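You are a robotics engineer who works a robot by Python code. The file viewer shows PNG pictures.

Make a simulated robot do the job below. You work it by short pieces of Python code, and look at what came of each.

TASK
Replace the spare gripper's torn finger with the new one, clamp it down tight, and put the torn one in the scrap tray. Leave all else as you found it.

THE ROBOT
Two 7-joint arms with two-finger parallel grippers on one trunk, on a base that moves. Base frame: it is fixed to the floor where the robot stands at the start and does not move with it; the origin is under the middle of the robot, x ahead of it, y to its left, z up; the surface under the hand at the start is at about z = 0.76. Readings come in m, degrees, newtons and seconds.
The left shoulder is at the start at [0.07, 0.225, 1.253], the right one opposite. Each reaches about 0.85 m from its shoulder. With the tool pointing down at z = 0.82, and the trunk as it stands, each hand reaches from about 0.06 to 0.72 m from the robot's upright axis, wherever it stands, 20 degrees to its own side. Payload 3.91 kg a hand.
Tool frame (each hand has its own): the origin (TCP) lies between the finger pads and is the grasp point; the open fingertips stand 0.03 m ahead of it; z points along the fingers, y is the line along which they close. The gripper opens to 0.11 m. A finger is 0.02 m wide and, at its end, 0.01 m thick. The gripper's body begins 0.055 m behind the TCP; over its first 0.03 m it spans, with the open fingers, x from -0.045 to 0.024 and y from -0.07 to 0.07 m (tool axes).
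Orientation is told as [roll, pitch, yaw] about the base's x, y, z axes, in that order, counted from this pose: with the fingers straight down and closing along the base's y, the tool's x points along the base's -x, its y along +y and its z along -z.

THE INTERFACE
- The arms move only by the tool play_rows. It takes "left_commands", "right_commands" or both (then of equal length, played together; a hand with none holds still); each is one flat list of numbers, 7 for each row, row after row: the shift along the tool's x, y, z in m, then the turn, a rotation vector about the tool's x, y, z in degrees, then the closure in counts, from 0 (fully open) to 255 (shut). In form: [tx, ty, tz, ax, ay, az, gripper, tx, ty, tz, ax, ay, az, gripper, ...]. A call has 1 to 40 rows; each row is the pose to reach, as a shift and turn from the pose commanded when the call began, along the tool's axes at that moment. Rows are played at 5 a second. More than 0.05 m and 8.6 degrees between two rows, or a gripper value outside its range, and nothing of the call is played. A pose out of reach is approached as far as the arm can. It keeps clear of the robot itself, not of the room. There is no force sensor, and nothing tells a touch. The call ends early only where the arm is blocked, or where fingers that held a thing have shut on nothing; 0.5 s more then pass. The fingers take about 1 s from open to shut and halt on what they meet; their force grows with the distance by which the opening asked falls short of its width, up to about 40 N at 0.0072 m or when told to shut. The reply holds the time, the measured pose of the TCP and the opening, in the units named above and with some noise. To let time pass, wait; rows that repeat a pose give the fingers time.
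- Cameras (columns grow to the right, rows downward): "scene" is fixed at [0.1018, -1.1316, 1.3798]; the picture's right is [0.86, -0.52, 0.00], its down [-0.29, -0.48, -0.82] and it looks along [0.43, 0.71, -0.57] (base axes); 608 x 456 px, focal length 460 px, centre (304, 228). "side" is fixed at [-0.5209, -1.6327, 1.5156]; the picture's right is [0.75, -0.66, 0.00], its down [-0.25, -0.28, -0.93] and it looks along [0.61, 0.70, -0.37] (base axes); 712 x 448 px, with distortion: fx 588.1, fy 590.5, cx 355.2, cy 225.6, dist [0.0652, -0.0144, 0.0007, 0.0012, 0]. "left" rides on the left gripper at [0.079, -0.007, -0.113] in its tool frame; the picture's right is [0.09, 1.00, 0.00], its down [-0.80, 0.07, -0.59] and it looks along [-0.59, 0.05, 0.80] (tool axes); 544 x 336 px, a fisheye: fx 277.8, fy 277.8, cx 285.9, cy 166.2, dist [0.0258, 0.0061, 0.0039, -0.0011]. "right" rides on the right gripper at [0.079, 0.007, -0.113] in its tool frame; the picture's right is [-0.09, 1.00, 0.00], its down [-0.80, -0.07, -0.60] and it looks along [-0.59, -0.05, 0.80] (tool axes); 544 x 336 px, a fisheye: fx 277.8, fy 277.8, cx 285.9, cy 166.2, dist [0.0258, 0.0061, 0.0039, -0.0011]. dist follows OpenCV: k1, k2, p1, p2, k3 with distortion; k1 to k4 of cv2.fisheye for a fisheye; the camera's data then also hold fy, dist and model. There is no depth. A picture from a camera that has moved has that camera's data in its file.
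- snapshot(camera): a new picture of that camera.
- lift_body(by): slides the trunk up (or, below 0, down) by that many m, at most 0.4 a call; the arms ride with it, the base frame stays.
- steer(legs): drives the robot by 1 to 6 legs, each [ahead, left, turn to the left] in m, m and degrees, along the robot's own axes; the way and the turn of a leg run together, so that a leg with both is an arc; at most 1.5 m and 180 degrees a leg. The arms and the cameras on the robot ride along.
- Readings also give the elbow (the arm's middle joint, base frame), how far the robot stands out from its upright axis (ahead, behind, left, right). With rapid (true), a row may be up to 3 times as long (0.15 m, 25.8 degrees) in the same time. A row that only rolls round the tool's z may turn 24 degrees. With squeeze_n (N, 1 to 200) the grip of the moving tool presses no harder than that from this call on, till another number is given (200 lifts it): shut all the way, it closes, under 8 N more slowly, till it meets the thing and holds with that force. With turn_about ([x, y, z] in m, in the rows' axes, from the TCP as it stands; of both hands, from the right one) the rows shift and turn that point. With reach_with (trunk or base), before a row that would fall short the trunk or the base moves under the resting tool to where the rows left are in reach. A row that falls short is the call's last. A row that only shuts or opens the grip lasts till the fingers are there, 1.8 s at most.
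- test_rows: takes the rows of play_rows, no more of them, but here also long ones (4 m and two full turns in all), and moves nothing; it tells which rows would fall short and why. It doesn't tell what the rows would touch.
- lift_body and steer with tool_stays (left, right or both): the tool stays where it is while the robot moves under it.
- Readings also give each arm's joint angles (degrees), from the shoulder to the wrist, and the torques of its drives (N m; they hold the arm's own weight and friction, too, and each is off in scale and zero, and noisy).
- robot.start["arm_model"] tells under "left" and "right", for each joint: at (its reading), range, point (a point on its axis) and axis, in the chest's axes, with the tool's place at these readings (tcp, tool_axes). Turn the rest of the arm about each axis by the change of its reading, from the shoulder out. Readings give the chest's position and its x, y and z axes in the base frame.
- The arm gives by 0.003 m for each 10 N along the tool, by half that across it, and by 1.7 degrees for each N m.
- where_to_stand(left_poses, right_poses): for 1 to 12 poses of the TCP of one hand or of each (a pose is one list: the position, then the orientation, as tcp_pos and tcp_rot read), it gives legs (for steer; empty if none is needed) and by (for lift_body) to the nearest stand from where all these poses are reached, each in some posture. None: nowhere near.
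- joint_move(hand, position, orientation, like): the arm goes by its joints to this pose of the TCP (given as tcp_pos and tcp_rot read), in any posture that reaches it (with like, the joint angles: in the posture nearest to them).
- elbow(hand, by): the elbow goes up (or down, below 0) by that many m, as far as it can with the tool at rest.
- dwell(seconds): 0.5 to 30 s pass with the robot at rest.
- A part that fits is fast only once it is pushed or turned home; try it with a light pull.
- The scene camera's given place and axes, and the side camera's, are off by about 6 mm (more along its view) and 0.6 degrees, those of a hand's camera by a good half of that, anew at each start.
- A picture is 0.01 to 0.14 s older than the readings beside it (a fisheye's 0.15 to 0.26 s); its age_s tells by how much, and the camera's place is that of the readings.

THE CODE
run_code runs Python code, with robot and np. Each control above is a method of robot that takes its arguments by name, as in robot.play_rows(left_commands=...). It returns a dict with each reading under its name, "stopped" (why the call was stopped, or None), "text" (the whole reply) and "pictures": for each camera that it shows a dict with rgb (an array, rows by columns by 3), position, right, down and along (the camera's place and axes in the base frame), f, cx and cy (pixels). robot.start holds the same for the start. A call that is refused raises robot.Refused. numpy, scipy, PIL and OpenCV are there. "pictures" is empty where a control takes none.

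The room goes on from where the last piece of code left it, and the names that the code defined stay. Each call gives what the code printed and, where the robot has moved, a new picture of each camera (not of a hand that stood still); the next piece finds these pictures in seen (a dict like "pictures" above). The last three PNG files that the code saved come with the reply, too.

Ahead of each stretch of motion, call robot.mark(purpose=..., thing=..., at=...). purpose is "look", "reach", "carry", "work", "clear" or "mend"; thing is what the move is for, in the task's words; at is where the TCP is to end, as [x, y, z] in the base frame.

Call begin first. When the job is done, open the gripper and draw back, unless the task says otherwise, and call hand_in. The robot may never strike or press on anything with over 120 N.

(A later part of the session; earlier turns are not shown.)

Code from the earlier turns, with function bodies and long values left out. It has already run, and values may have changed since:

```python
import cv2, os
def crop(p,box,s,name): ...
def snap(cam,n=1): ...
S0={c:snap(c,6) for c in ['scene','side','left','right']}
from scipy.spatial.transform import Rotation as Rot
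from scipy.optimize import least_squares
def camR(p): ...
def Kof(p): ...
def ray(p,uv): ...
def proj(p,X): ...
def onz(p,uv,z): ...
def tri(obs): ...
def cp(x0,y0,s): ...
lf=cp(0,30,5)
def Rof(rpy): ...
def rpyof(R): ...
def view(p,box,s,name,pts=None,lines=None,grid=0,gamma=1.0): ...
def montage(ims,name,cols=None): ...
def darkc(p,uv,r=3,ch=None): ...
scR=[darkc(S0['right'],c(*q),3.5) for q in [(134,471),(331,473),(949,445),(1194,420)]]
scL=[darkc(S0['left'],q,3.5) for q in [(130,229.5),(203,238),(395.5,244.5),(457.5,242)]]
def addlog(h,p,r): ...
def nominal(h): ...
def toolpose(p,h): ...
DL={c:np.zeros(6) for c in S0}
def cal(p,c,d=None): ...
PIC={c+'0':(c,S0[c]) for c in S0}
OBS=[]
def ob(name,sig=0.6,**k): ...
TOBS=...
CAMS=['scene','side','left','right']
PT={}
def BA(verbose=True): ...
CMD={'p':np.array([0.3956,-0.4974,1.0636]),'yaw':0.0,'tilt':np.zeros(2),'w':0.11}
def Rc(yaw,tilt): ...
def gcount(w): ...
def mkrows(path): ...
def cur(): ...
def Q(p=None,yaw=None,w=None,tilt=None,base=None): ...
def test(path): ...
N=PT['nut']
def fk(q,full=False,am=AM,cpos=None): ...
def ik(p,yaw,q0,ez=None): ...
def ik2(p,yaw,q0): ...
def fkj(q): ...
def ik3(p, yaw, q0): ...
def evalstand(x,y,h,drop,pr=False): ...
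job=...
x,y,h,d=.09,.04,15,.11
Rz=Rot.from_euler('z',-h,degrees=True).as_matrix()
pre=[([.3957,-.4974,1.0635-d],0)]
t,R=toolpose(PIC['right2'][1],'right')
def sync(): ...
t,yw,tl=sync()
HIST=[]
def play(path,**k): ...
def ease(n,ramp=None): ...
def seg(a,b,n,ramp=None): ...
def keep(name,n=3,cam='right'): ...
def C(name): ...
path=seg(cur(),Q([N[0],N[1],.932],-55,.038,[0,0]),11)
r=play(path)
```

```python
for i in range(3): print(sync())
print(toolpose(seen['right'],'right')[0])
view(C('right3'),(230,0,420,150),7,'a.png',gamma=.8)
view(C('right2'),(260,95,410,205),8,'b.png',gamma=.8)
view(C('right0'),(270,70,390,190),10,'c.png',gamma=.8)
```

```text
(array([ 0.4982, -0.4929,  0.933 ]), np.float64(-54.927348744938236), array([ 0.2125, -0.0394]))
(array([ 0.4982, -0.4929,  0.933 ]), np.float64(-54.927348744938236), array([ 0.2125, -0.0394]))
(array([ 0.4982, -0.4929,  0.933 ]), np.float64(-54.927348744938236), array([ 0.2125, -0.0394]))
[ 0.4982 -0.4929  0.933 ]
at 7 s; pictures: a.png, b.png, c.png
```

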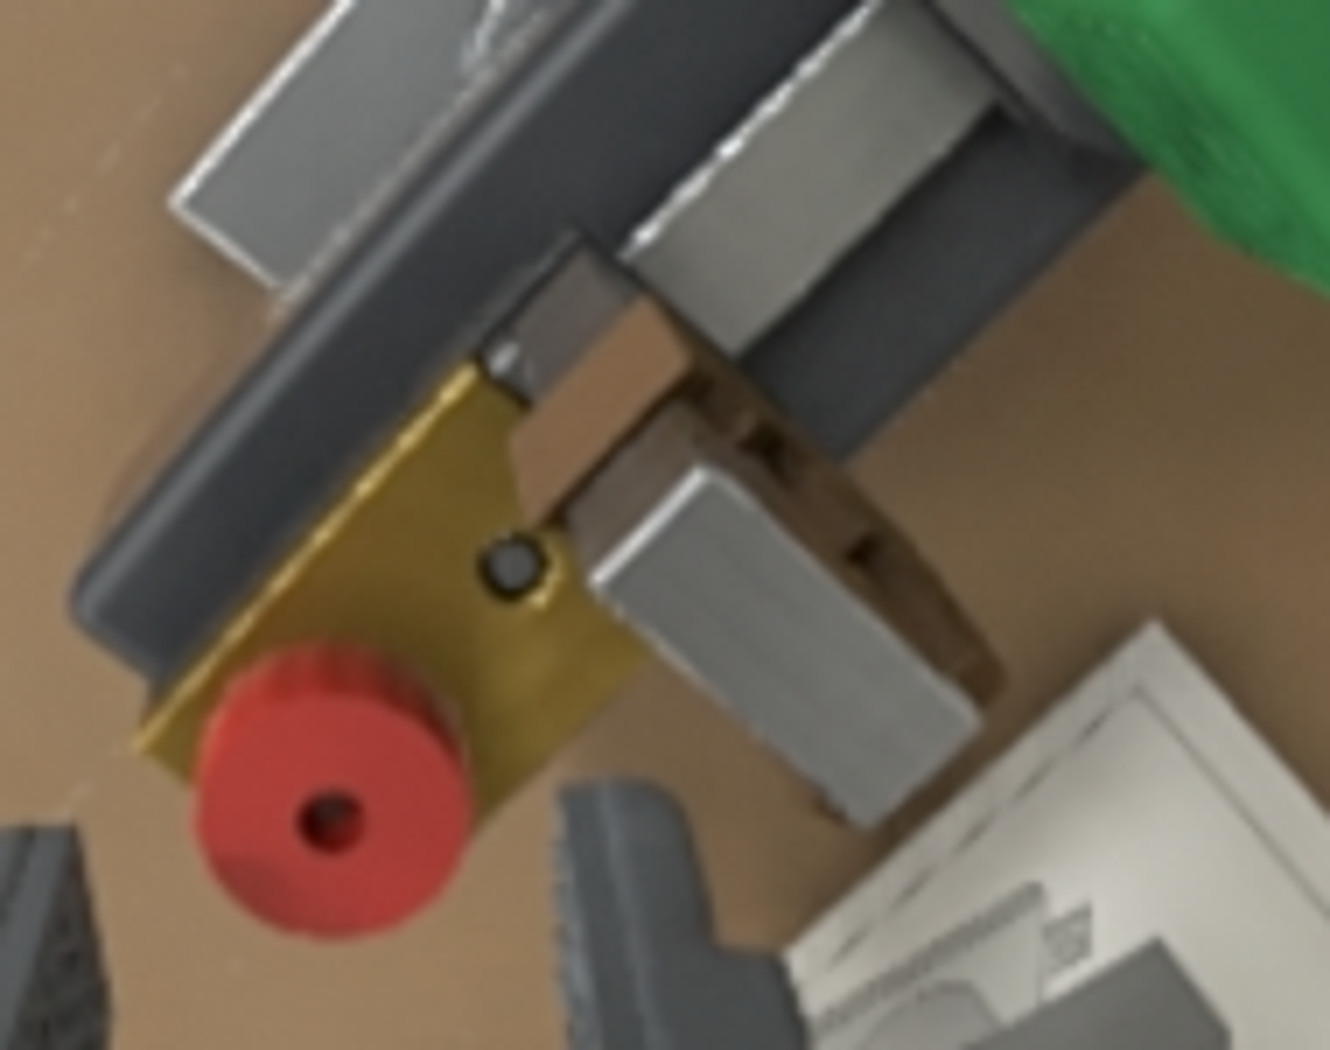

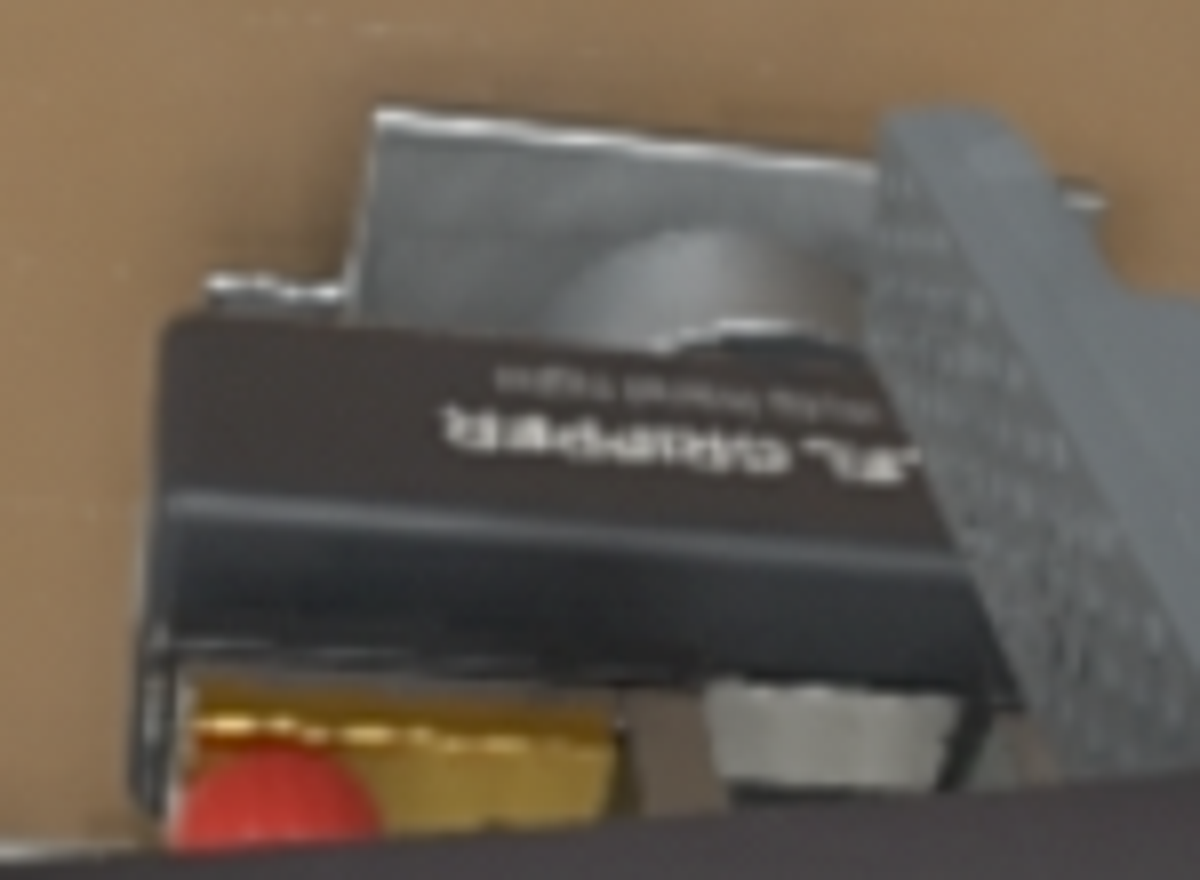

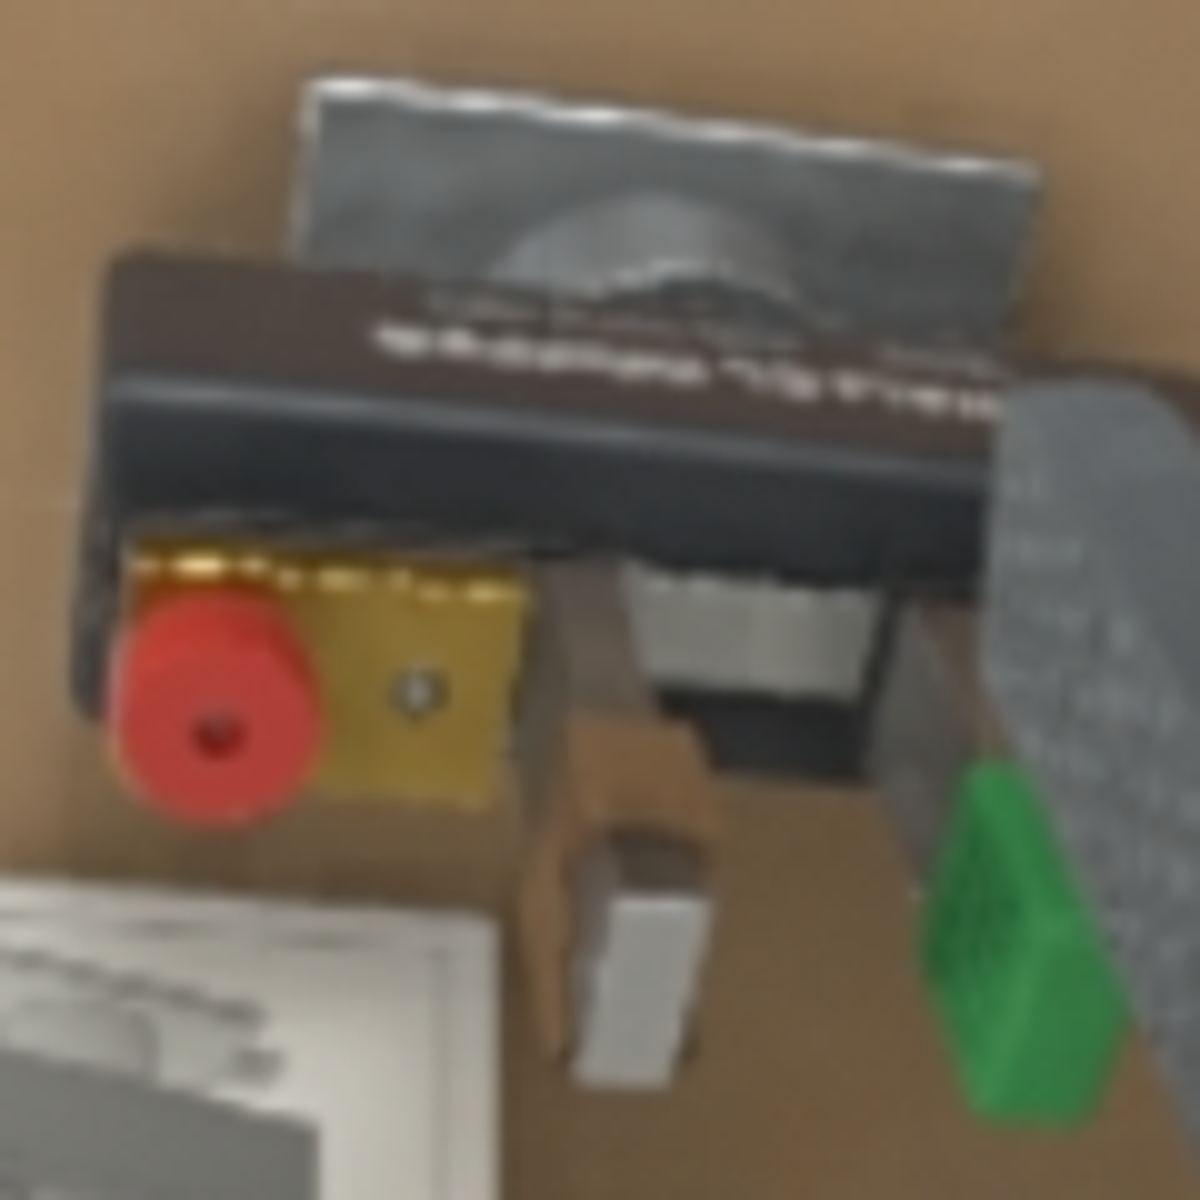

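```python
a=cp(230,0,7);b=cp(260,95,8);c=cp(270,70,10)
ob('nut',.3,right3=a(331,821)); ob('torn',.4,right3=a(790,648)); ob('bc1',.5,right3=a(169,205),right2=b(376,112)); ob('bc2',right2=b(1110,196)); ob('boardBL',right3=a(1157,617))
ob('dowel',.4,right3=a(511,567),right0=c(418,692))
ob('pl1',.5,right3=a(133,746),right2=b(192,720),right0=c(133,562))
ob('pl2',.5,right3=a(474,366),right2=b(618,746),right0=c(528,591))
ob('t1',.4,right3=a(587,579),right0=c(613,893));ob('t2',.4,right3=a(708,462),right0=c(713,899));ob('t3',.4,right3=a(986,720),right0=c(668,1087));ob('t4',.4,right3=a(866,833),right0=c(573,1083))
a2=cp(190,70,6)
TOBS+=[('right3','right','right3',np.array([.01,-.019,.03]),np.array(a2(306,286)),.7),('right3','right','right3',np.array([-.01,-.019,.03]),np.array(a2(337,455)),1.),('right3','right','right3',np.array([.01,.019,.03]),np.array(a2(718,254)),.7)]
l1=cp(110,25,10)
ob('h1',.4,left0=darkc(S0['left'],lf(1213,478),3),left1=darkc(PIC['left1'][1],l1(413,266),3),left2=darkc(PIC['left2'][1],(120,69),3))
ob('h2',.4,left0=darkc(S0['left'],lf(1259,522),3),left1=darkc(PIC['left1'][1],l1(492,383),3),left2=darkc(PIC['left2'][1],(129,82),3))
BA()
p=C('right3'); z=PT['nut'][2]
print(np.linalg.norm(onz(p,a(194,815),z)-onz(p,a(470,815),z)),np.linalg.norm(onz(p,a(298,821),z)-onz(p,a(364,821),z)))
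```

```text
scene [ 4.9831 -0.0208  5.1591] [ 0.0875 -0.0696 -0.015 ] +- [3.1482 3.0698 2.7327] [0.1881 0.1919 0.1405]
side [ -0.1853   1.1372 -11.1388] [-0.2709  0.0743 -0.116 ] +- [4.677  4.6644 5.125 ] [0.1596 0.1576 0.1578]
left [-2.0327 -3.8271  6.3072] [-0.0772  0.0463  0.6181] +- [0.2288 0.2628 0.402 ] [0.0897 0.0836 0.057 ]
right [ 4.9713 -0.0427 -0.4966] [-0.3486  0.2644 -0.187 ] +- [0.2935 0.2516 0.4254] [0.0779 0.0867 0.0733]
screws [ 0.0234  0.0249  0.0454 -0.063 ] cost 77.12636593289491 116
bc1 [ 0.4572 -0.4736  0.7612] [0.4519 0.4161 1.1315]
bc2 [ 0.4784 -0.3559  0.7599] [0.7934 0.7273 1.3484]
boardBL [ 0.6228 -0.4485  0.7581] [0.9989 0.6243 1.5886]
boardBR [ 0.5463 -0.8676  0.7573] [1.3612 1.494  1.7625]
boardTL [ 0.7707 -0.4779  1.0219] [1.4881 1.3107 1.2319]
boardTR [ 0.6992 -0.8913  1.0199] [8.1911 4.0721 4.478 ]
dowel [ 0.5031 -0.468   0.8713] [0.4826 0.4186 1.4759]
green [ 0.5159 -0.3986  0.9335] [1.4216 1.2586 1.6399]
h1 [ 0.6223 -0.1152  0.7588] [1.264  1.1584 2.4017]
h2 [ 0.6393 -0.0947  0.7623] [1.376  1.0948 2.4449]
new [ 0.6021 -0.1308  0.8348] [1.9032 1.5278 2.4098]
nut [ 0.4984 -0.4935  0.8857] [0.3133 0.4462 0.9557]
pl1 [ 0.4808 -0.5026  0.8706] [0.3883 0.3745 0.8336]
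pl2 [ 0.4902 -0.4532  0.8696] [0.4131 0.3188 0.928 ]
t1 [ 0.4938 -0.4506  0.9307] [0.4206 0.3276 1.0861]
t2 [ 0.4958 -0.4401  0.9313] [0.4724 0.2921 1.1931]
t3 [ 0.5207 -0.4443  0.9325] [0.7955 0.3419 1.3828]
t4 [ 0.5189 -0.4552  0.9325] [0.6885 0.3906 1.2232]
torn [ 0.507  -0.4474  0.9319] [0.4576 0.3137 0.929 ]
('left0', '[-0.01   0.055  0.03 ]', 0.7) [-0.4859  1.21  ]
('right3', '[ 0.01  -0.019  0.03 ]', 0.7) [ 1.357  -0.8108]
('right3', '[-0.01  -0.019  0.03 ]', 1.0) [1.6089 0.0719]
('right3', '[0.01  0.019 0.03 ]', 0.7) [-1.2294 -0.8052]
0.025320656366168693 0.0060577279268471396
at 7 s; pictures: none, as the robot has not moved
```

```python
EX=np.array([.0234,.025,.045,-.063,0,0,0.]) # screws x,a,b,z ; pad corner dy, dz, dx
def BA(verbose=True,show=None):
    global EX
    names=sorted({o[1] for o in OBS})
    for n in names:
        if n not in PT: PT[n]=tri([(cal(PIC[o[0]][1],PIC[o[0]][0]),o[2]) for o in OBS if o[1]==n])[0]
    x0=np.r_[np.concatenate([DL[c] for c in CAMS]),EX,np.concatenate([PT[n] for n in names])]; K=31
    used={o[0] for o in OBS}|{o[0] for o in TOBS}
    TP={(tp,h):toolpose(PIC[tp][1],h) for _,h,tp,*_ in TOBS}
    def f(x,det=False):
        D={c:x[6*i:6*i+6] for i,c in enumerate(CAMS)}; s=x[24:K]; X=dict(zip(names,x[K:].reshape(-1,3)))
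        L={k:[] for k in used}
        for pic,n,uv,sg in OBS: L[pic].append((X[n],uv,sg,n))
        for pic,h,tp,Xt,uv,sg in TOBS:
            t,R=TP[tp,h]; L[pic].append((t+R@(Xt+[np.sign(Xt[0])*s[6],np.sign(Xt[1])*s[4],s[5]]),uv,sg,str(Xt) if det else ''))
        for h,LL in(('right',scR),('left',scL)):
            t,R=TP[h+'0',h]
            for y,uv in zip((-s[2],-s[1],s[1],s[2]),LL): L[h+'0'].append((t+R@np.array([s[0],y,s[3]]),uv,.4,'screw'))
        r=[];lab=[]
        for k in sorted(used):
            c,p=PIC[k]; e=(np.reshape(proj(cal(p,c,D[c]),[l[0] for l in L[k]]),(-1,2))-[l[1] for l in L[k]])/np.array([l[2] for l in L[k]])[:,None]
            r+=list(e); lab+=[(k,l[3],l[2]) for l in L[k]]
        if det: return list(zip(lab,r))
        r.append([(s[0]-.024)/.002,s[4]/.001,s[5]/.0007,s[6]/.0007])
        for c in CAMS:
            k=1 if c in('scene','side') else .55
            r.append(D[c]/np.array([.006,.006,.009,.0105,.0105,.0105])/k)
        return np.concatenate(r)
    sol=least_squares(f,x0,x_scale=1e-3,max_nfev=8); x=sol.x
    cov=np.linalg.inv(sol.jac.T@sol.jac); sdv=np.sqrt(np.diag(cov))
    for i,c in enumerate(CAMS):
        DL[c]=x[6*i:6*i+6]; print(c,(DL[c][:3]*1e3).round(2),np.degrees(DL[c][3:]).round(2),'+-',(sdv[6*i:6*i+3]*1e3).round(2),np.degrees(sdv[6*i+3:6*i+6]).round(2))
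    EX=x[24:K]; print('extra',EX*1e3,'cost',sol.cost*2,len(sol.fun)-len(x))
    for i,n in enumerate(names):
        PT[n]=x[K+3*i:K+3+3*i]
        if show is None or n in show: print(n,PT[n],(sdv[K+3*i:K+3+3*i]*1e3).round(2))
    if verbose:
        for l,r in f(x,True):
            if np.abs(r).max()>1.8: print(l,r*l[2])
BA()
```

```text
scene [ 4.59 -0.48  5.67] [ 0.11 -0.06 -0.06] +- [3.15 3.09 2.76] [0.19 0.19 0.14]
side [ 0.28  1.32 -9.32] [-0.24  0.05 -0.16] +- [4.68 4.67 5.17] [0.16 0.16 0.16]
left [-2.27 -3.46  4.48] [-0.07  0.16  0.6 ] +- [0.25 0.48 0.91] [0.09 0.09 0.06]
right [ 4.99  0.34 -2.43] [-0.37  0.3  -0.21] +- [0.3  0.48 0.96] [0.08 0.09 0.07]
extra [ 23.4396  25.2629  46.0186 -64.0883   0.7587  -0.1376  -0.2967] cost 60.67140185921557 116
bc1 [ 0.4569 -0.4732  0.762 ] [0.46 0.45 1.35]
bc2 [ 0.4781 -0.3554  0.761 ] [0.8  0.76 1.55]
boardBL [ 0.6229 -0.4478  0.7591] [1.   0.68 1.77]
boardBR [ 0.5459 -0.8672  0.759 ] [1.37 1.5  1.96]
boardTL [ 0.7704 -0.4773  1.0228] [1.49 1.33 1.44]
boardTR [ 0.6987 -0.8906  1.0209] [8.17 4.08 4.52]
dowel [ 0.5031 -0.4676  0.872 ] [0.49 0.45 1.64]
green [ 0.5157 -0.3982  0.9346] [1.43 1.27 1.81]
h1 [ 0.6212 -0.1144  0.7611] [1.32 1.19 2.61]
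h2 [ 0.6382 -0.0939  0.7647] [1.43 1.13 2.66]
new [ 0.6015 -0.1302  0.8362] [1.92 1.55 2.56]
nut [ 0.4984 -0.4932  0.8866] [0.32 0.47 1.2 ]
pl1 [ 0.4807 -0.5023  0.8716] [0.4  0.39 1.11]
pl2 [ 0.49   -0.4527  0.8706] [0.42 0.38 1.19]
t1 [ 0.4938 -0.4502  0.9315] [0.42 0.38 1.3 ]
t2 [ 0.4957 -0.4396  0.9321] [0.48 0.37 1.39]
t3 [ 0.521  -0.4438  0.9331] [0.81 0.41 1.56]
t4 [ 0.5191 -0.4548  0.9332] [0.7  0.43 1.42]
torn [ 0.507  -0.4469  0.9328] [0.46 0.38 1.18]
at 7 s; pictures: none, as the robot has not moved
```

```python
t,yw,tl=sync(); CMD.update(p=t,yaw=yw,tilt=tl)
N=PT['nut'].copy()
path=seg(cur(),Q([N[0],N[1],.905],-60,.033,[0,0]),4); path.append(Q(w=0,base=path[-1]))
r=play(path)
keep('right4')
view(C('right4'),(220,60,400,200),7,'a.png',pts=[PT[k] for k in('nut','dowel','bc1','t1','t2','t3','t4','pl2')],gamma=.8)
```

```text
t 9.3   cmd [ 0.4984 -0.4932  0.905 ] -60.0 err mm [-2.2 -0.5  1.7] deg [0.  0.1 0.1] w 0.0242 
   q [34.2, 119.2, -55.9, 98.6, -68.6, 20.8, 156.0] tq [3.81, 13.0, 6.86, -1.71, 0.06, -0.06, 0.06]
right4 tool [ 0.4986 -0.4927  0.9051] err [0.18 0.52 0.11] [-0.1   0.19 -0.02]
at 9 s; pictures: scene, right, side, a.png
```

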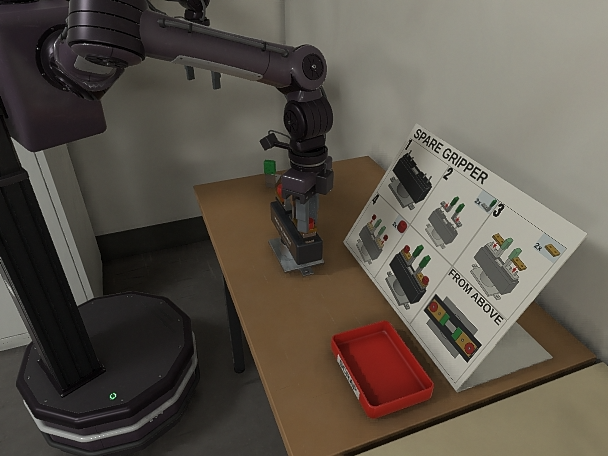

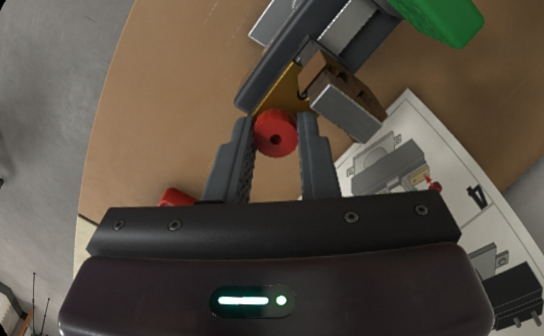

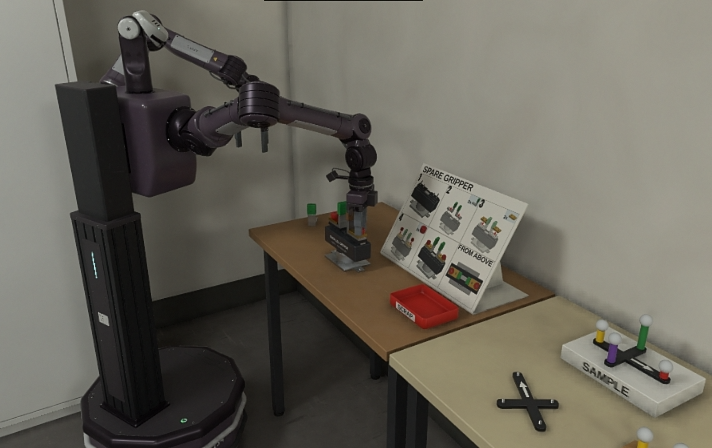

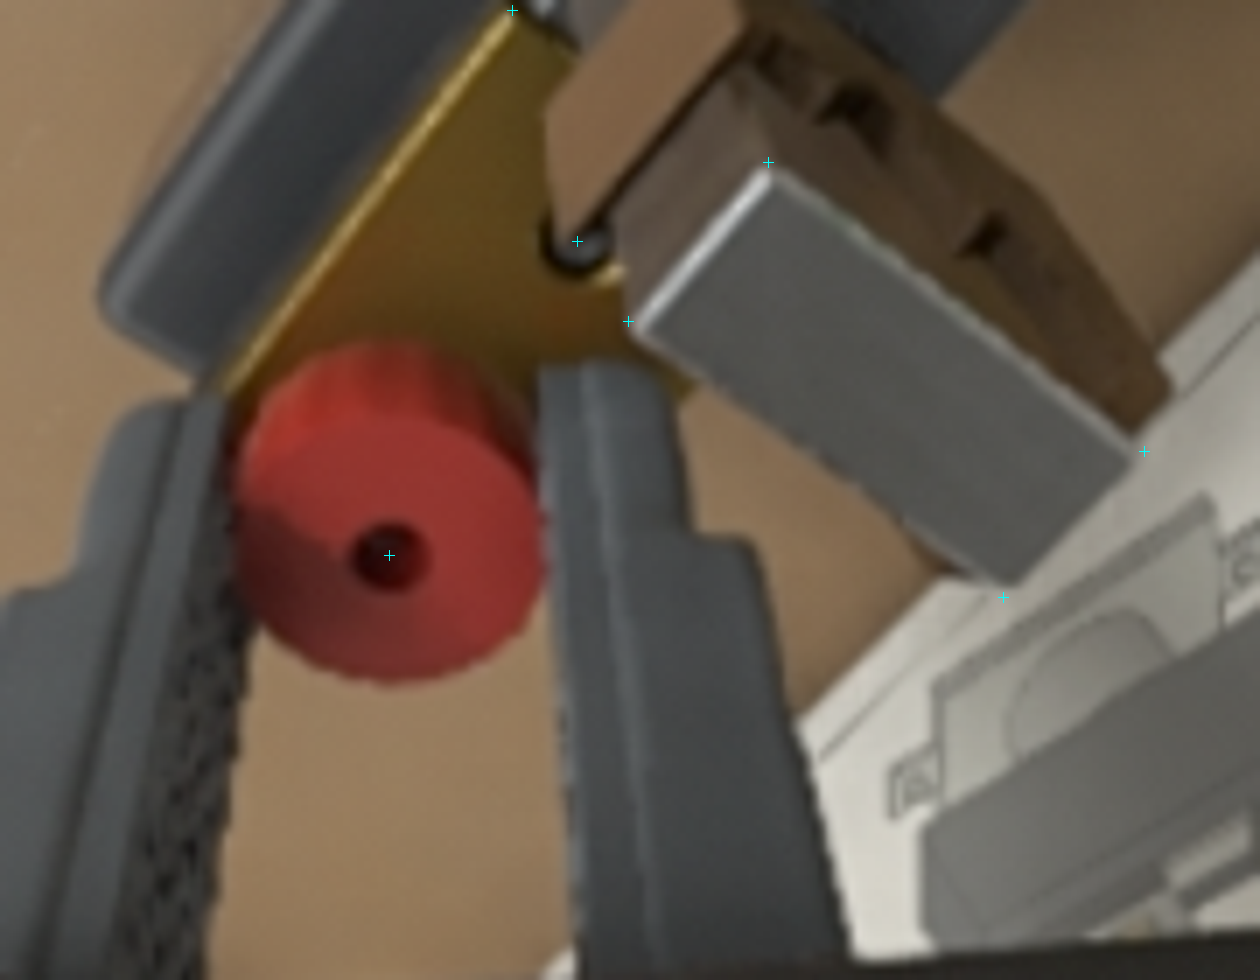

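```python
robot.mark(purpose='work',thing="the torn finger's clamp nut (unscrew)",at=CMD['p'].tolist())
r=play(seg(cur(),Q(yaw=80),9,3))
keep('right5')
view(C('right5'),(190,60,370,220),7,'a.png',pts=[PT[k] for k in('nut','dowel','bc1','t1','t2','t3','t4','pl1','pl2')],gamma=.8)
```

```text
t 11.4   cmd [ 0.4984 -0.4932  0.905 ] 80.0 err mm [-2.9  1.7  0. ] deg [ 0.1 -0.2 -0. ] w 0.0242 
   q [11.7, 130.4, -52.9, 102.7, -45.2, 31.0, 26.8] tq [4.37, 14.8, 4.16, -5.0, -0.54, -0.7, 0.02]
right5 tool [ 0.498  -0.4906  0.9059] err [-0.39  2.63  0.9 ] [ 0.1  -0.15  0.03]
at 11 s; pictures: scene, right, side, a.png
```

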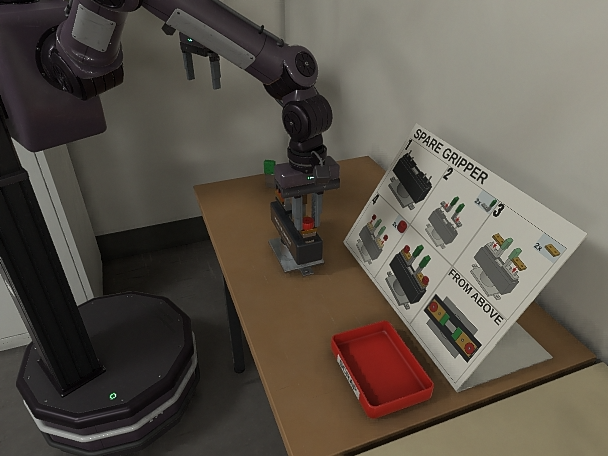

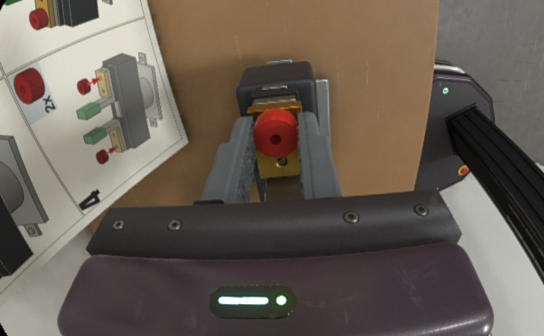

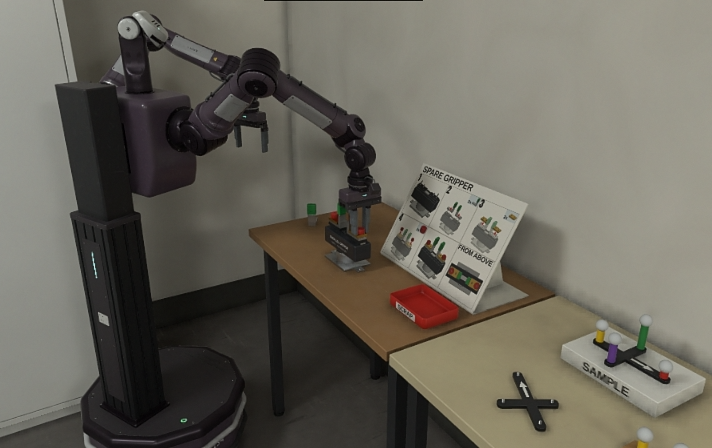

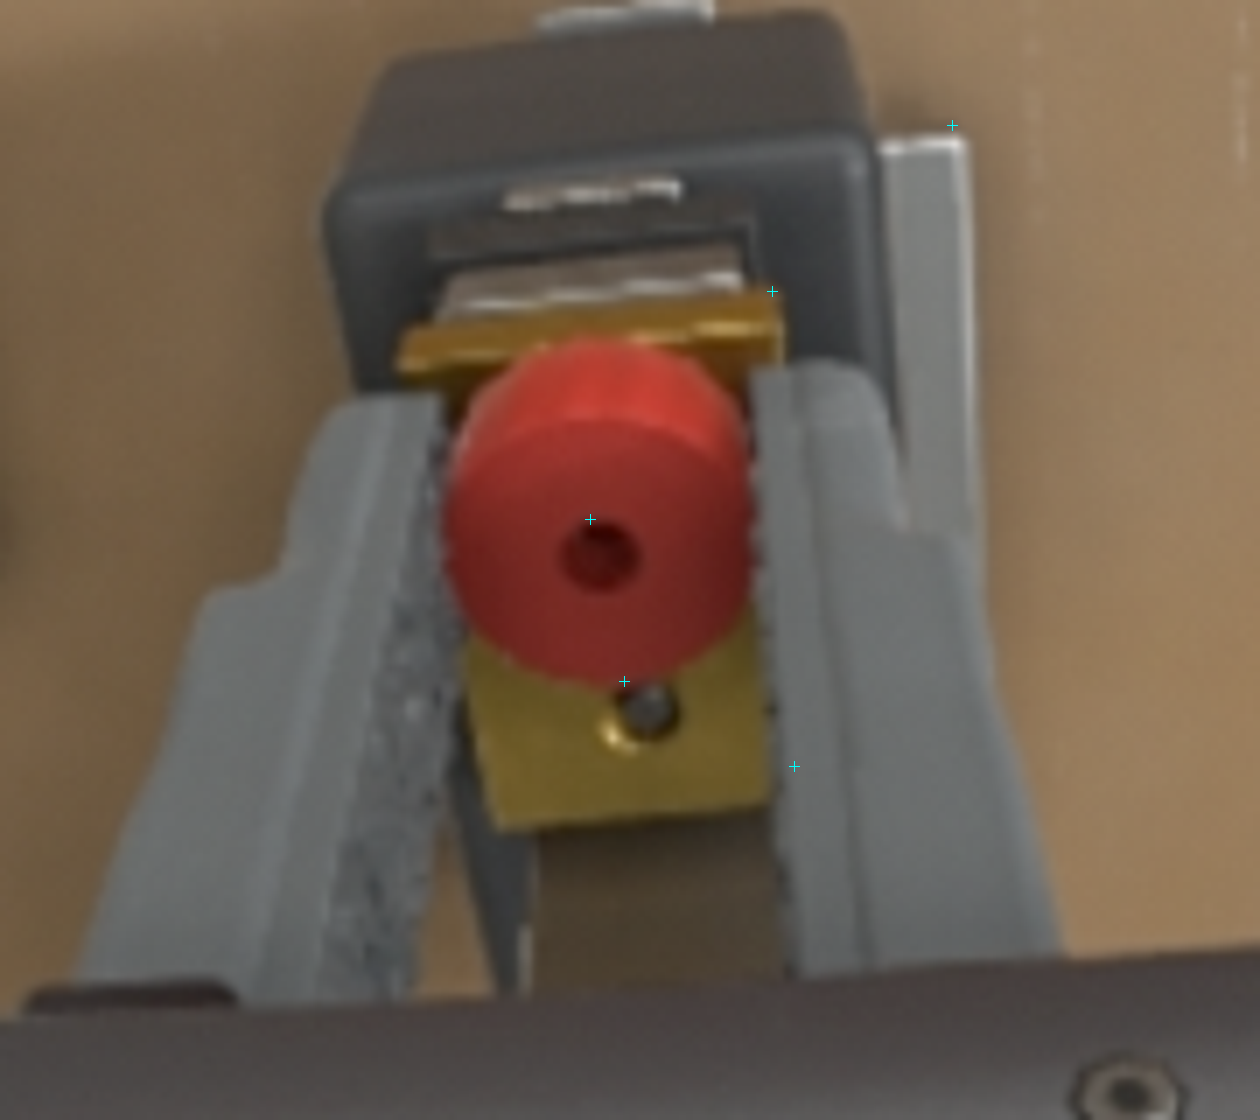

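```python
montage([view(C('right5'),(160,115,210,165),10,None,pts=[PT['boardBR']],gamma=.8),view(C('right5'),(300,60,350,110),10,None,pts=[PT['bc1']],gamma=.8),view(C('right4'),(385,65,435,115),10,None,pts=[PT['boardBL']],gamma=.8),view(C('right4'),(225,10,275,60),10,None,pts=[PT['bc1']],gamma=.8)],'a.png',2)
view(C('right5'),(0,0,200,280),5,'b.png',gamma=.8)
for q,r_ in HIST: 
    CA=np.array(r_['chest axes']).T
    print(fk(r_['right_joint angles'],cpos=np.array(r_['chest position']))[0],r_['right_tcp_pos'],r_['chest position'],r_['robot x, y, heading'],r_['left_tcp_pos'])
print(toolpose(PIC['left2'][1],'left')[0],toolpose(snap('left'),'left')[0])
```

```text
[ 0.4925 -0.4919  0.9362] [0.4962, -0.4935, 0.9337] [0.0944, 0.0377, 1.1424] [0.0901, 0.0385, 14.9] [0.5281, 0.1108, 1.0209]
[ 0.4935 -0.492   0.9083] [0.4962, -0.4937, 0.9067] [0.0944, 0.0378, 1.1424] [0.0901, 0.0385, 14.9] [0.5281, 0.1104, 1.0221]
[ 0.4911 -0.4892  0.908 ] [0.4955, -0.4915, 0.905] [0.093, 0.0398, 1.1415] [0.0901, 0.0385, 14.9] [0.528, 0.1105, 1.0221]
[0.5287 0.1104 1.0214] [0.5286 0.1092 1.0205]
at 11 s; pictures: a.png, b.png
```

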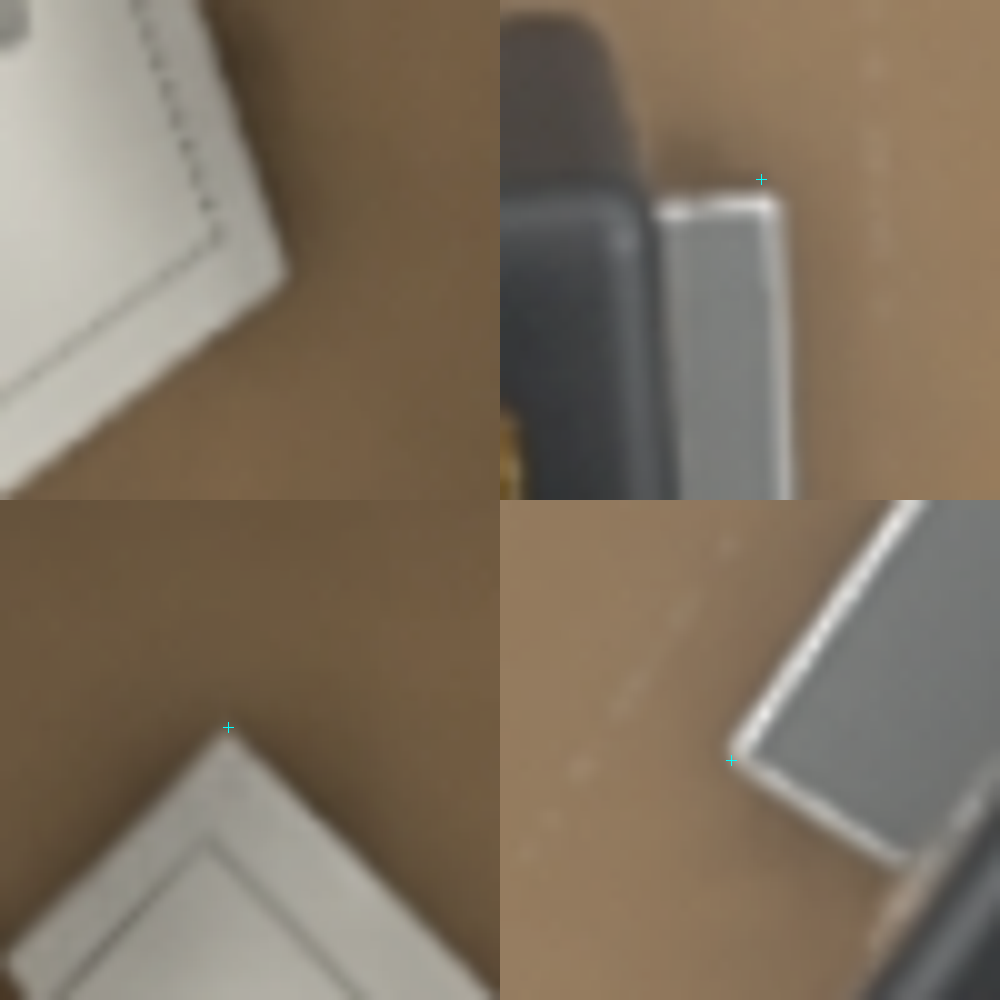

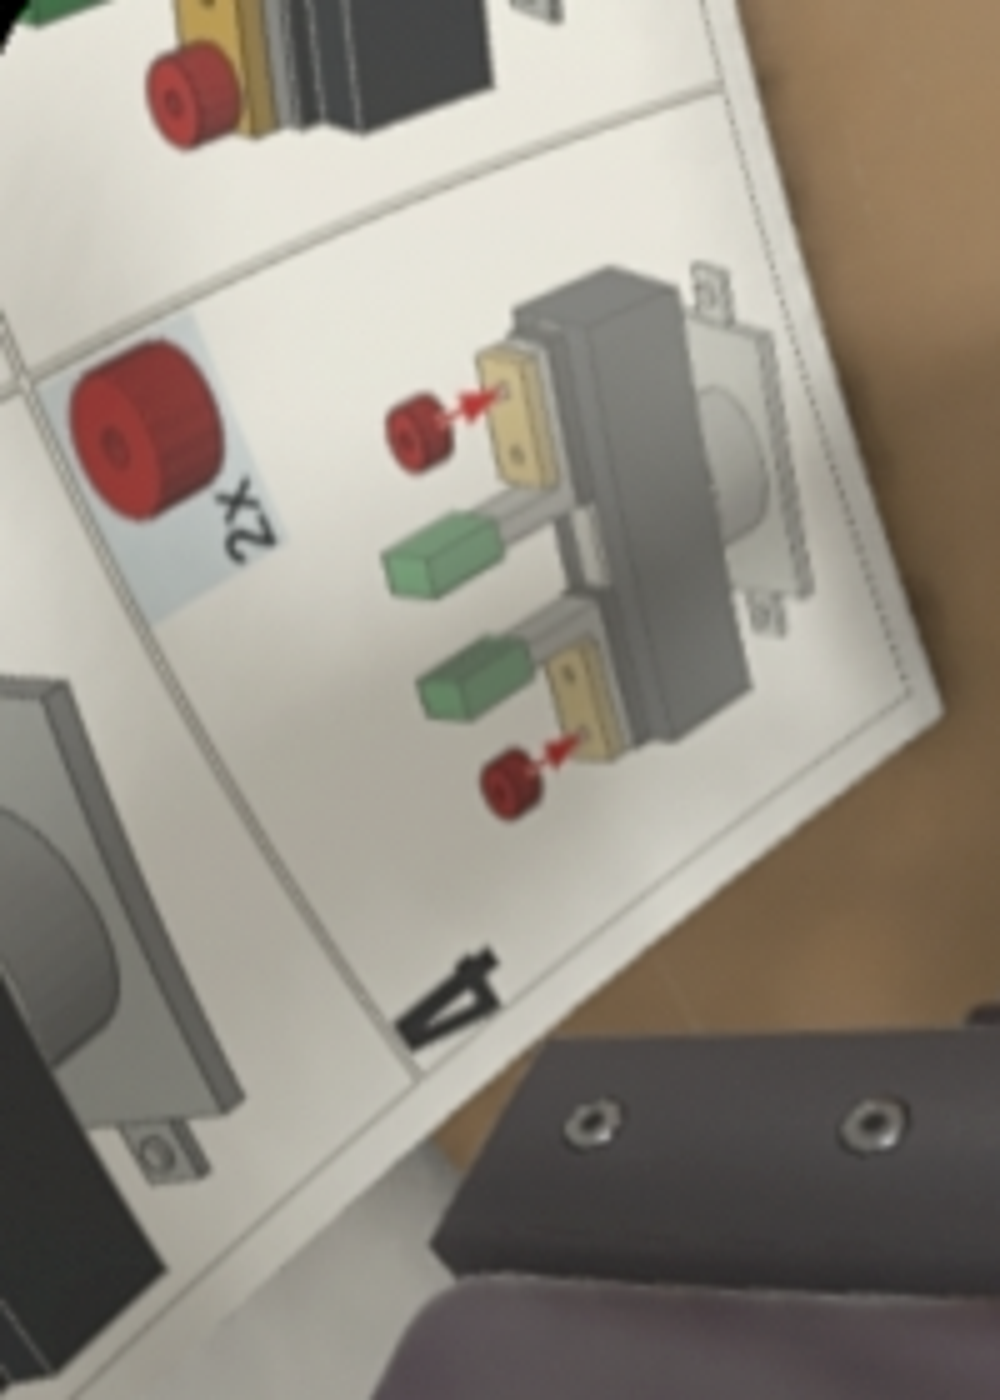

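```python
a=cp(190,60,7);b=cp(220,60,7)
ob('bc1',.5,right5=cp(300,60,10)(280,195),right4=cp(225,10,10)(230,256))
ob('boardBL',.5,right5=cp(160,115,10)(292,276),right4=cp(385,65,10)(228,228))
ob('bline',.4,right5=cp(160,115,10)(222,240),right4=cp(385,65,10)(208,336),right3=cp(230,0,7)(1139,690),right0=cp(270,70,10)(440,948))
ob('nut',.3,right4=b(391,557))
ob('dowel',.4,right5=a(648,710))
ob('pl1',.8,right5=a(783,328)); ob('pl2',.6,right4=b(513,10))
ob('t1',.6,right4=b(631,326));ob('t2',.6,right4=b(770,168));ob('t3',.6,right4=b(1142,454));ob('t4',.8,right4=b(1004,597))
PN={}
def adj(p,c,e):
    # e: shift (base) and small turn about the TCP
    t,_=toolpose(p,c); Re=Rot.from_rotvec(e[3:]).as_matrix(); q=dict(p)
    q['position']=t+e[:3]+Re@(np.array(p['position'])-t); q['right'],q['down'],q['along']=(Re@camR(p)).T
    return q
def G(name):
    c,p=PIC[name]; return adj(p,c,PN[name]) if name in PN else p
def C(name): return cal(G(name),PIC[name][0])
from scipy.sparse import lil_matrix
def BA(verbose=True,show=None):
    global EX
    names=sorted({o[1] for o in OBS})
    for n in names:
        if n not in PT: PT[n]=tri([(C(o[0]),o[2]) for o in OBS if o[1]==n])[0]
    used=sorted({o[0] for o in OBS}|{o[0] for o in TOBS}); hp=[k for k in used if PIC[k][0] in('left','right')]
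    K=31; K2=K+3*len(names)
    x=np.r_[np.concatenate([DL[c] for c in CAMS]),EX,np.concatenate([PT[n] for n in names]),np.concatenate([PN.get(k,np.zeros(6)) for k in hp])]
    ix={n:K+3*i for i,n in enumerate(names)}; ip={k:K2+6*i for i,k in enumerate(hp)}
    O={k:[o for o in OBS if o[0]==k] for k in used}; TO={k:[o for o in TOBS if o[0]==k] for k in used}
    def gp(x,k):
        c,p=PIC[k]; return adj(p,c,x[ip[k]:ip[k]+6]) if k in ip else p
    def fp(x,k,det=False):
        c=PIC[k][0]; g=gp(x,k); s=x[24:K]; i=CAMS.index(c)*6
        L=[(x[ix[n]:ix[n]+3],uv,sg,n) for _,n,uv,sg in O[k]]
        for _,h,tp,Xt,uv,sg in TO[k]:
            t,R=toolpose(g if tp==k else gp(x,tp),h); L.append((t+R@(Xt+[np.sign(Xt[0])*s[6],np.sign(Xt[1])*s[4],s[5]]),uv,sg,'pad'))
        if k in('left0','right0'):
            t,R=toolpose(g,c)
            for y,uv in zip((-s[2],-s[1],s[1],s[2]),scR if c=='right' else scL): L.append((t+R@np.array([s[0],y,s[3]]),uv,.4,'screw'))
        e=(np.reshape(proj(cal(g,c,x[i:i+6]),[l[0] for l in L]),(-1,2))-[l[1] for l in L])
        if det: return [(l[3],ee) for l,ee in zip(L,e) if np.abs(ee/l[2]).max()>1.8]
        return (e/np.array([l[2] for l in L])[:,None]).ravel()
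    sig=np.r_[np.concatenate([np.array([.006,.006,.009,.0105,.0105,.0105])*(1 if c in('scene','side') else .55) for c in CAMS]),[.002,1,1,1,.001,.0007,.0007],np.full(3*len(names),10.),np.tile([.0008]*3+[.0018]*3,len(hp))]
    mu=np.zeros(len(x)); mu[24]=.024
    for it in range(4):
        H=np.diag(1/sig**2); g=(x-mu)/sig**2; cost=(((x-mu)/sig)**2).sum()
        for k in used:
            i=CAMS.index(PIC[k][0])*6; I=set(range(i,i+6))|set(range(24,K))
            for o in O[k]: I|=set(range(ix[o[1]],ix[o[1]]+3))
            for kk in {k}|{o[2] for o in TO[k]}:
                if kk in ip: I|=set(range(ip[kk],ip[kk]+6))
            I=sorted(I); r0=fp(x,k); J=[]
            for j in I:
                y=x.copy(); y[j]+=1e-6; J.append((fp(y,k)-r0)/1e-6)
            J=np.array(J); H[np.ix_(I,I)]+=J@J.T; g[I]+=J@r0; cost+=r0@r0
        x=x-np.linalg.solve(H,g)
    sdv=np.sqrt(np.diag(np.linalg.inv(H)))
    for i,c in enumerate(CAMS):
        DL[c]=x[6*i:6*i+6]
        if c=='right': print(c,(DL[c][:3]*1e3).round(2),np.degrees(DL[c][3:]).round(2),'+-',(sdv[6*i:6*i+3]*1e3).round(2),np.degrees(sdv[6*i+3:6*i+6]).round(2))
    EX=x[24:K]; print('extra',EX*1e3,'cost',cost)
    for n in names:
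        PT[n]=x[ix[n]:ix[n]+3]
        if show is None or n in show: print(n,PT[n],(sdv[ix[n]:ix[n]+3]*1e3).round(2))
    for k in hp:
        PN[k]=x[ip[k]:ip[k]+6]
        if verbose: print(k,(PN[k][:3]*1e3).round(2),np.degrees(PN[k][3:]).round(2),fp(x,k,True))
BA(show=['nut','dowel','bc1','boardBL','pl1','pl2'])
def intool(name,X):
    t,R=toolpose(G(name),'right'); return (np.array(X)-t)@R
print(intool('right4',PT['nut']),intool('right5',PT['nut']))
```

```text
right [ 5.07  0.52 -3.61] [-0.36  0.29 -0.21] +- [0.32 0.55 1.03] [0.13 0.11 0.08]
extra [ 23.554   25.4561  46.3747 -64.7338   1.0905  -0.1455  -0.2287] cost 106.91921136746876
bc1 [ 0.456  -0.4727  0.7645] [0.54 0.49 1.41]
boardBL [ 0.6182 -0.4461  0.7663] [0.96 0.64 1.64]
dowel [ 0.5018 -0.4667  0.8742] [0.52 0.46 1.13]
nut [ 0.4972 -0.4918  0.8894] [0.5  0.57 1.24]
pl1 [ 0.4801 -0.5013  0.8736] [0.53 0.48 1.16]
pl2 [ 0.4889 -0.452   0.8732] [0.54 0.48 1.32]
left0 [0.27 0.04 0.44] [-0.   -0.03  0.02] []
left1 [-0.43 -0.1  -0.12] [-0.    0.05 -0.03] []
left2 [ 0.08  0.26 -0.1 ] [ 0.03 -0.    0.01] []
right0 [-0.01  0.85  0.3 ] [ 0.11 -0.05  0.09] [('bline', array([0.9633, 0.6099]))]
right2 [0.75 0.38 0.23] [-0.01 -0.04 -0.  ] []
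right3 [-0.41 -0.08 -0.51] [-0.02  0.08  0.05] []
right4 [-0.74 -0.07  0.1 ] [-0.04 -0.03  0.03] []
right5 [ 0.39 -1.31 -0.24] [-0.07  0.01 -0.2 ] [('bc1', array([0.0041, 1.0585])), ('boardBL', array([-0.868 , -1.2174]))]
[ 0.0012 -0.      0.0158] [0.0002 0.0012 0.0163]
at 11 s; pictures: none, as the robot has not moved
```

```python
s2=snap('scene',4); d2=snap('side',4)
montage([view(PIC['scene1'][1],(260,205,335,285),9,None,gamma=.7),view(s2,(260,205,335,285),9,None,gamma=.7),view(S0['side'],(310,200,385,280),9,None,gamma=.7),view(d2,(310,200,385,280),9,None,gamma=.7)],'a.png',2)
def shift(a,b,box):
    A=cv2.cvtColor(a['rgb'],cv2.COLOR_RGB2GRAY).astype(np.float32);B=cv2.cvtColor(b['rgb'],cv2.COLOR_RGB2GRAY).astype(np.float32)
    W=np.array([[1,0,box[0]],[0,1,box[1]]],np.float32)
    cc,W=cv2.findTransformECC(A[box[1]:box[3],box[0]:box[2]].copy(),B,W,cv2.MOTION_TRANSLATION,(3,100,1e-6),None,1)
    return round(cc,3),W[:,2]-box[:2]
print(shift(PIC['scene1'][1],s2,(272,250,328,280)),shift(PIC['scene1'][1],s2,(264,228,284,256)),shift(S0['side'],d2,(320,245,374,275)))
print(shift(PIC['right4'][1],PIC['right5'][1],(266,130,286,149)))
```

```text
(0.998, array([-0.0043, -0.0156])) (0.987, array([-0.0154, -0.0132])) (0.992, array([ 0.0094, -0.0027]))
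(0.896, array([ 0.6665, -0.4619]))
at 11 s; pictures: a.png
```

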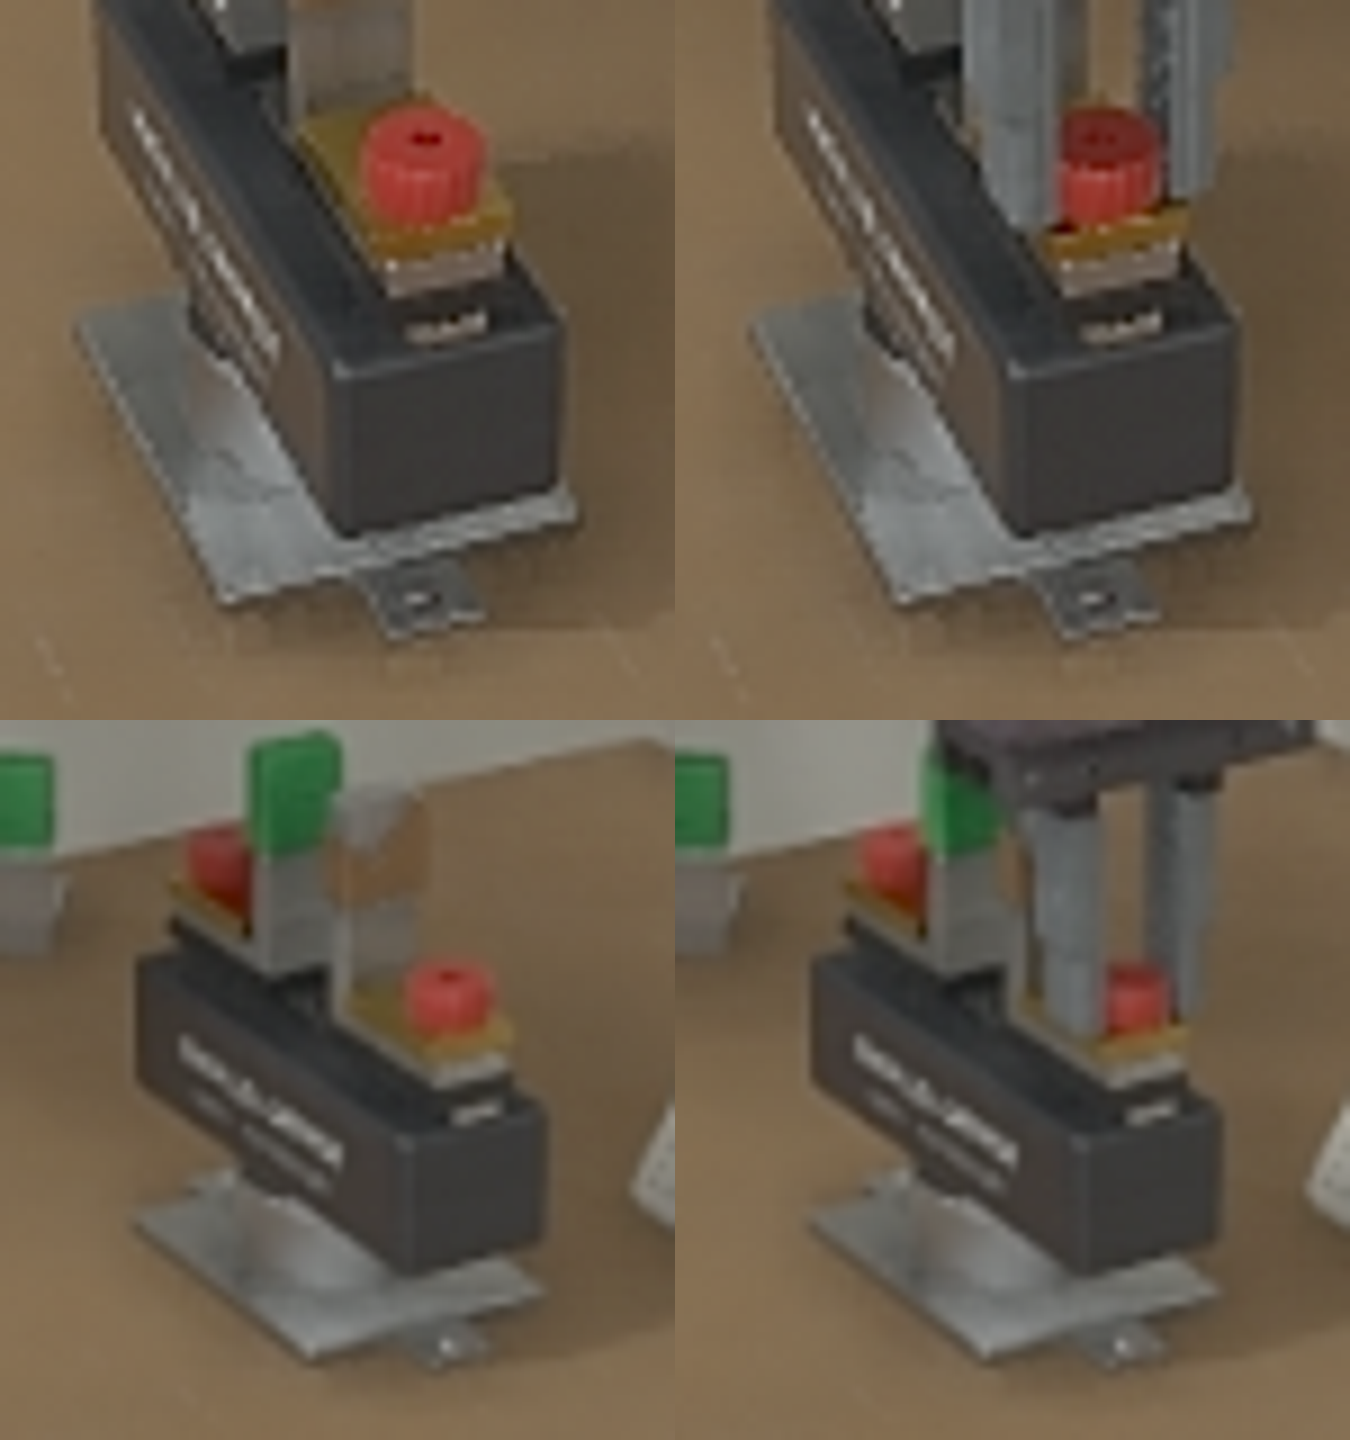

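```python
OBS[:]=[o for o in OBS if not(o[0]=='right5' and o[1]=='pl1')]
ob('nut',.4,right5=np.array(a(601,557))-[0,.35])
BA(show=['nut','dowel','bc1','boardBL','pl1','pl2'])
print(intool('right4',PT['nut']),intool('right5',PT['nut']))
path=seg(cur(),Q([.4980,-.4925,.9058],yaw=262),11,3)
try: r=play(path)
except robot.Refused as e:
    print(e); r=play(path,rapid=True)
keep('right6')
view(C('right6'),(190,0,400,200),6,'a.png',pts=[PT[k] for k in('nut','dowel','bc1','t1','t2','t3','t4','pl1','pl2')],gamma=.8)
```

```text
right [ 5.28  0.64 -3.59] [-0.32  0.22 -0.21] +- [0.31 0.54 1.04] [0.13 0.1  0.08]
extra [ 23.0504  25.6538  46.7305 -64.3746   1.0884  -0.1394  -0.2349] cost 114.80058565545836
bc1 [ 0.4559 -0.4728  0.7644] [0.53 0.49 1.4 ]
boardBL [ 0.6183 -0.4462  0.766 ] [0.97 0.64 1.63]
dowel [ 0.5016 -0.4667  0.8744] [0.51 0.47 1.13]
nut [ 0.4976 -0.4923  0.8886] [0.47 0.45 1.04]
pl1 [ 0.4798 -0.5014  0.8738] [0.59 0.54 1.33]
pl2 [ 0.4891 -0.4521  0.8729] [0.54 0.48 1.34]
left0 [0.34 0.02 0.46] [-0.   -0.03  0.02] []
left1 [-0.42 -0.1  -0.12] [-0.    0.05 -0.03] []
left2 [ 0.06  0.26 -0.11] [ 0.03 -0.    0.01] []
right0 [0.11 0.8  0.33] [ 0.14 -0.05  0.1 ] [('bline', array([1.0678, 0.6125]))]
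right2 [0.74 0.38 0.21] [-0.   -0.04 -0.01] []
right3 [-0.35 -0.1  -0.34] [-0.03  0.1   0.06] []
right4 [-0.59 -0.11  0.02] [-0.05 -0.02  0.05] []
right5 [-0.01 -1.14 -0.36] [-0.09 -0.03 -0.23] [('bc1', array([-0.1373,  0.966 ])), ('boardBL', array([-0.9518, -1.2995]))]
[ 0.0006 -0.      0.0166] [0.0007 0.0003 0.017 ]
t 13.8   cmd [ 0.498  -0.4925  0.9058] 262.0 err mm [-2.4  0.1  0.5] deg [ 0.1  0.2 -0.3] w 0.0242 
   q [-3.0, 139.0, -54.9, 104.4, -24.3, 36.0, -144.5] tq [5.55, 12.67, 2.62, -2.89, -0.11, 0.11, 0.05]
right6 tool [ 0.4973 -0.4925  0.9047] err [-0.66 -0.04 -1.13] [ 0.06  0.15 -0.33]
at 14 s; pictures: scene, right, side, a.png
```

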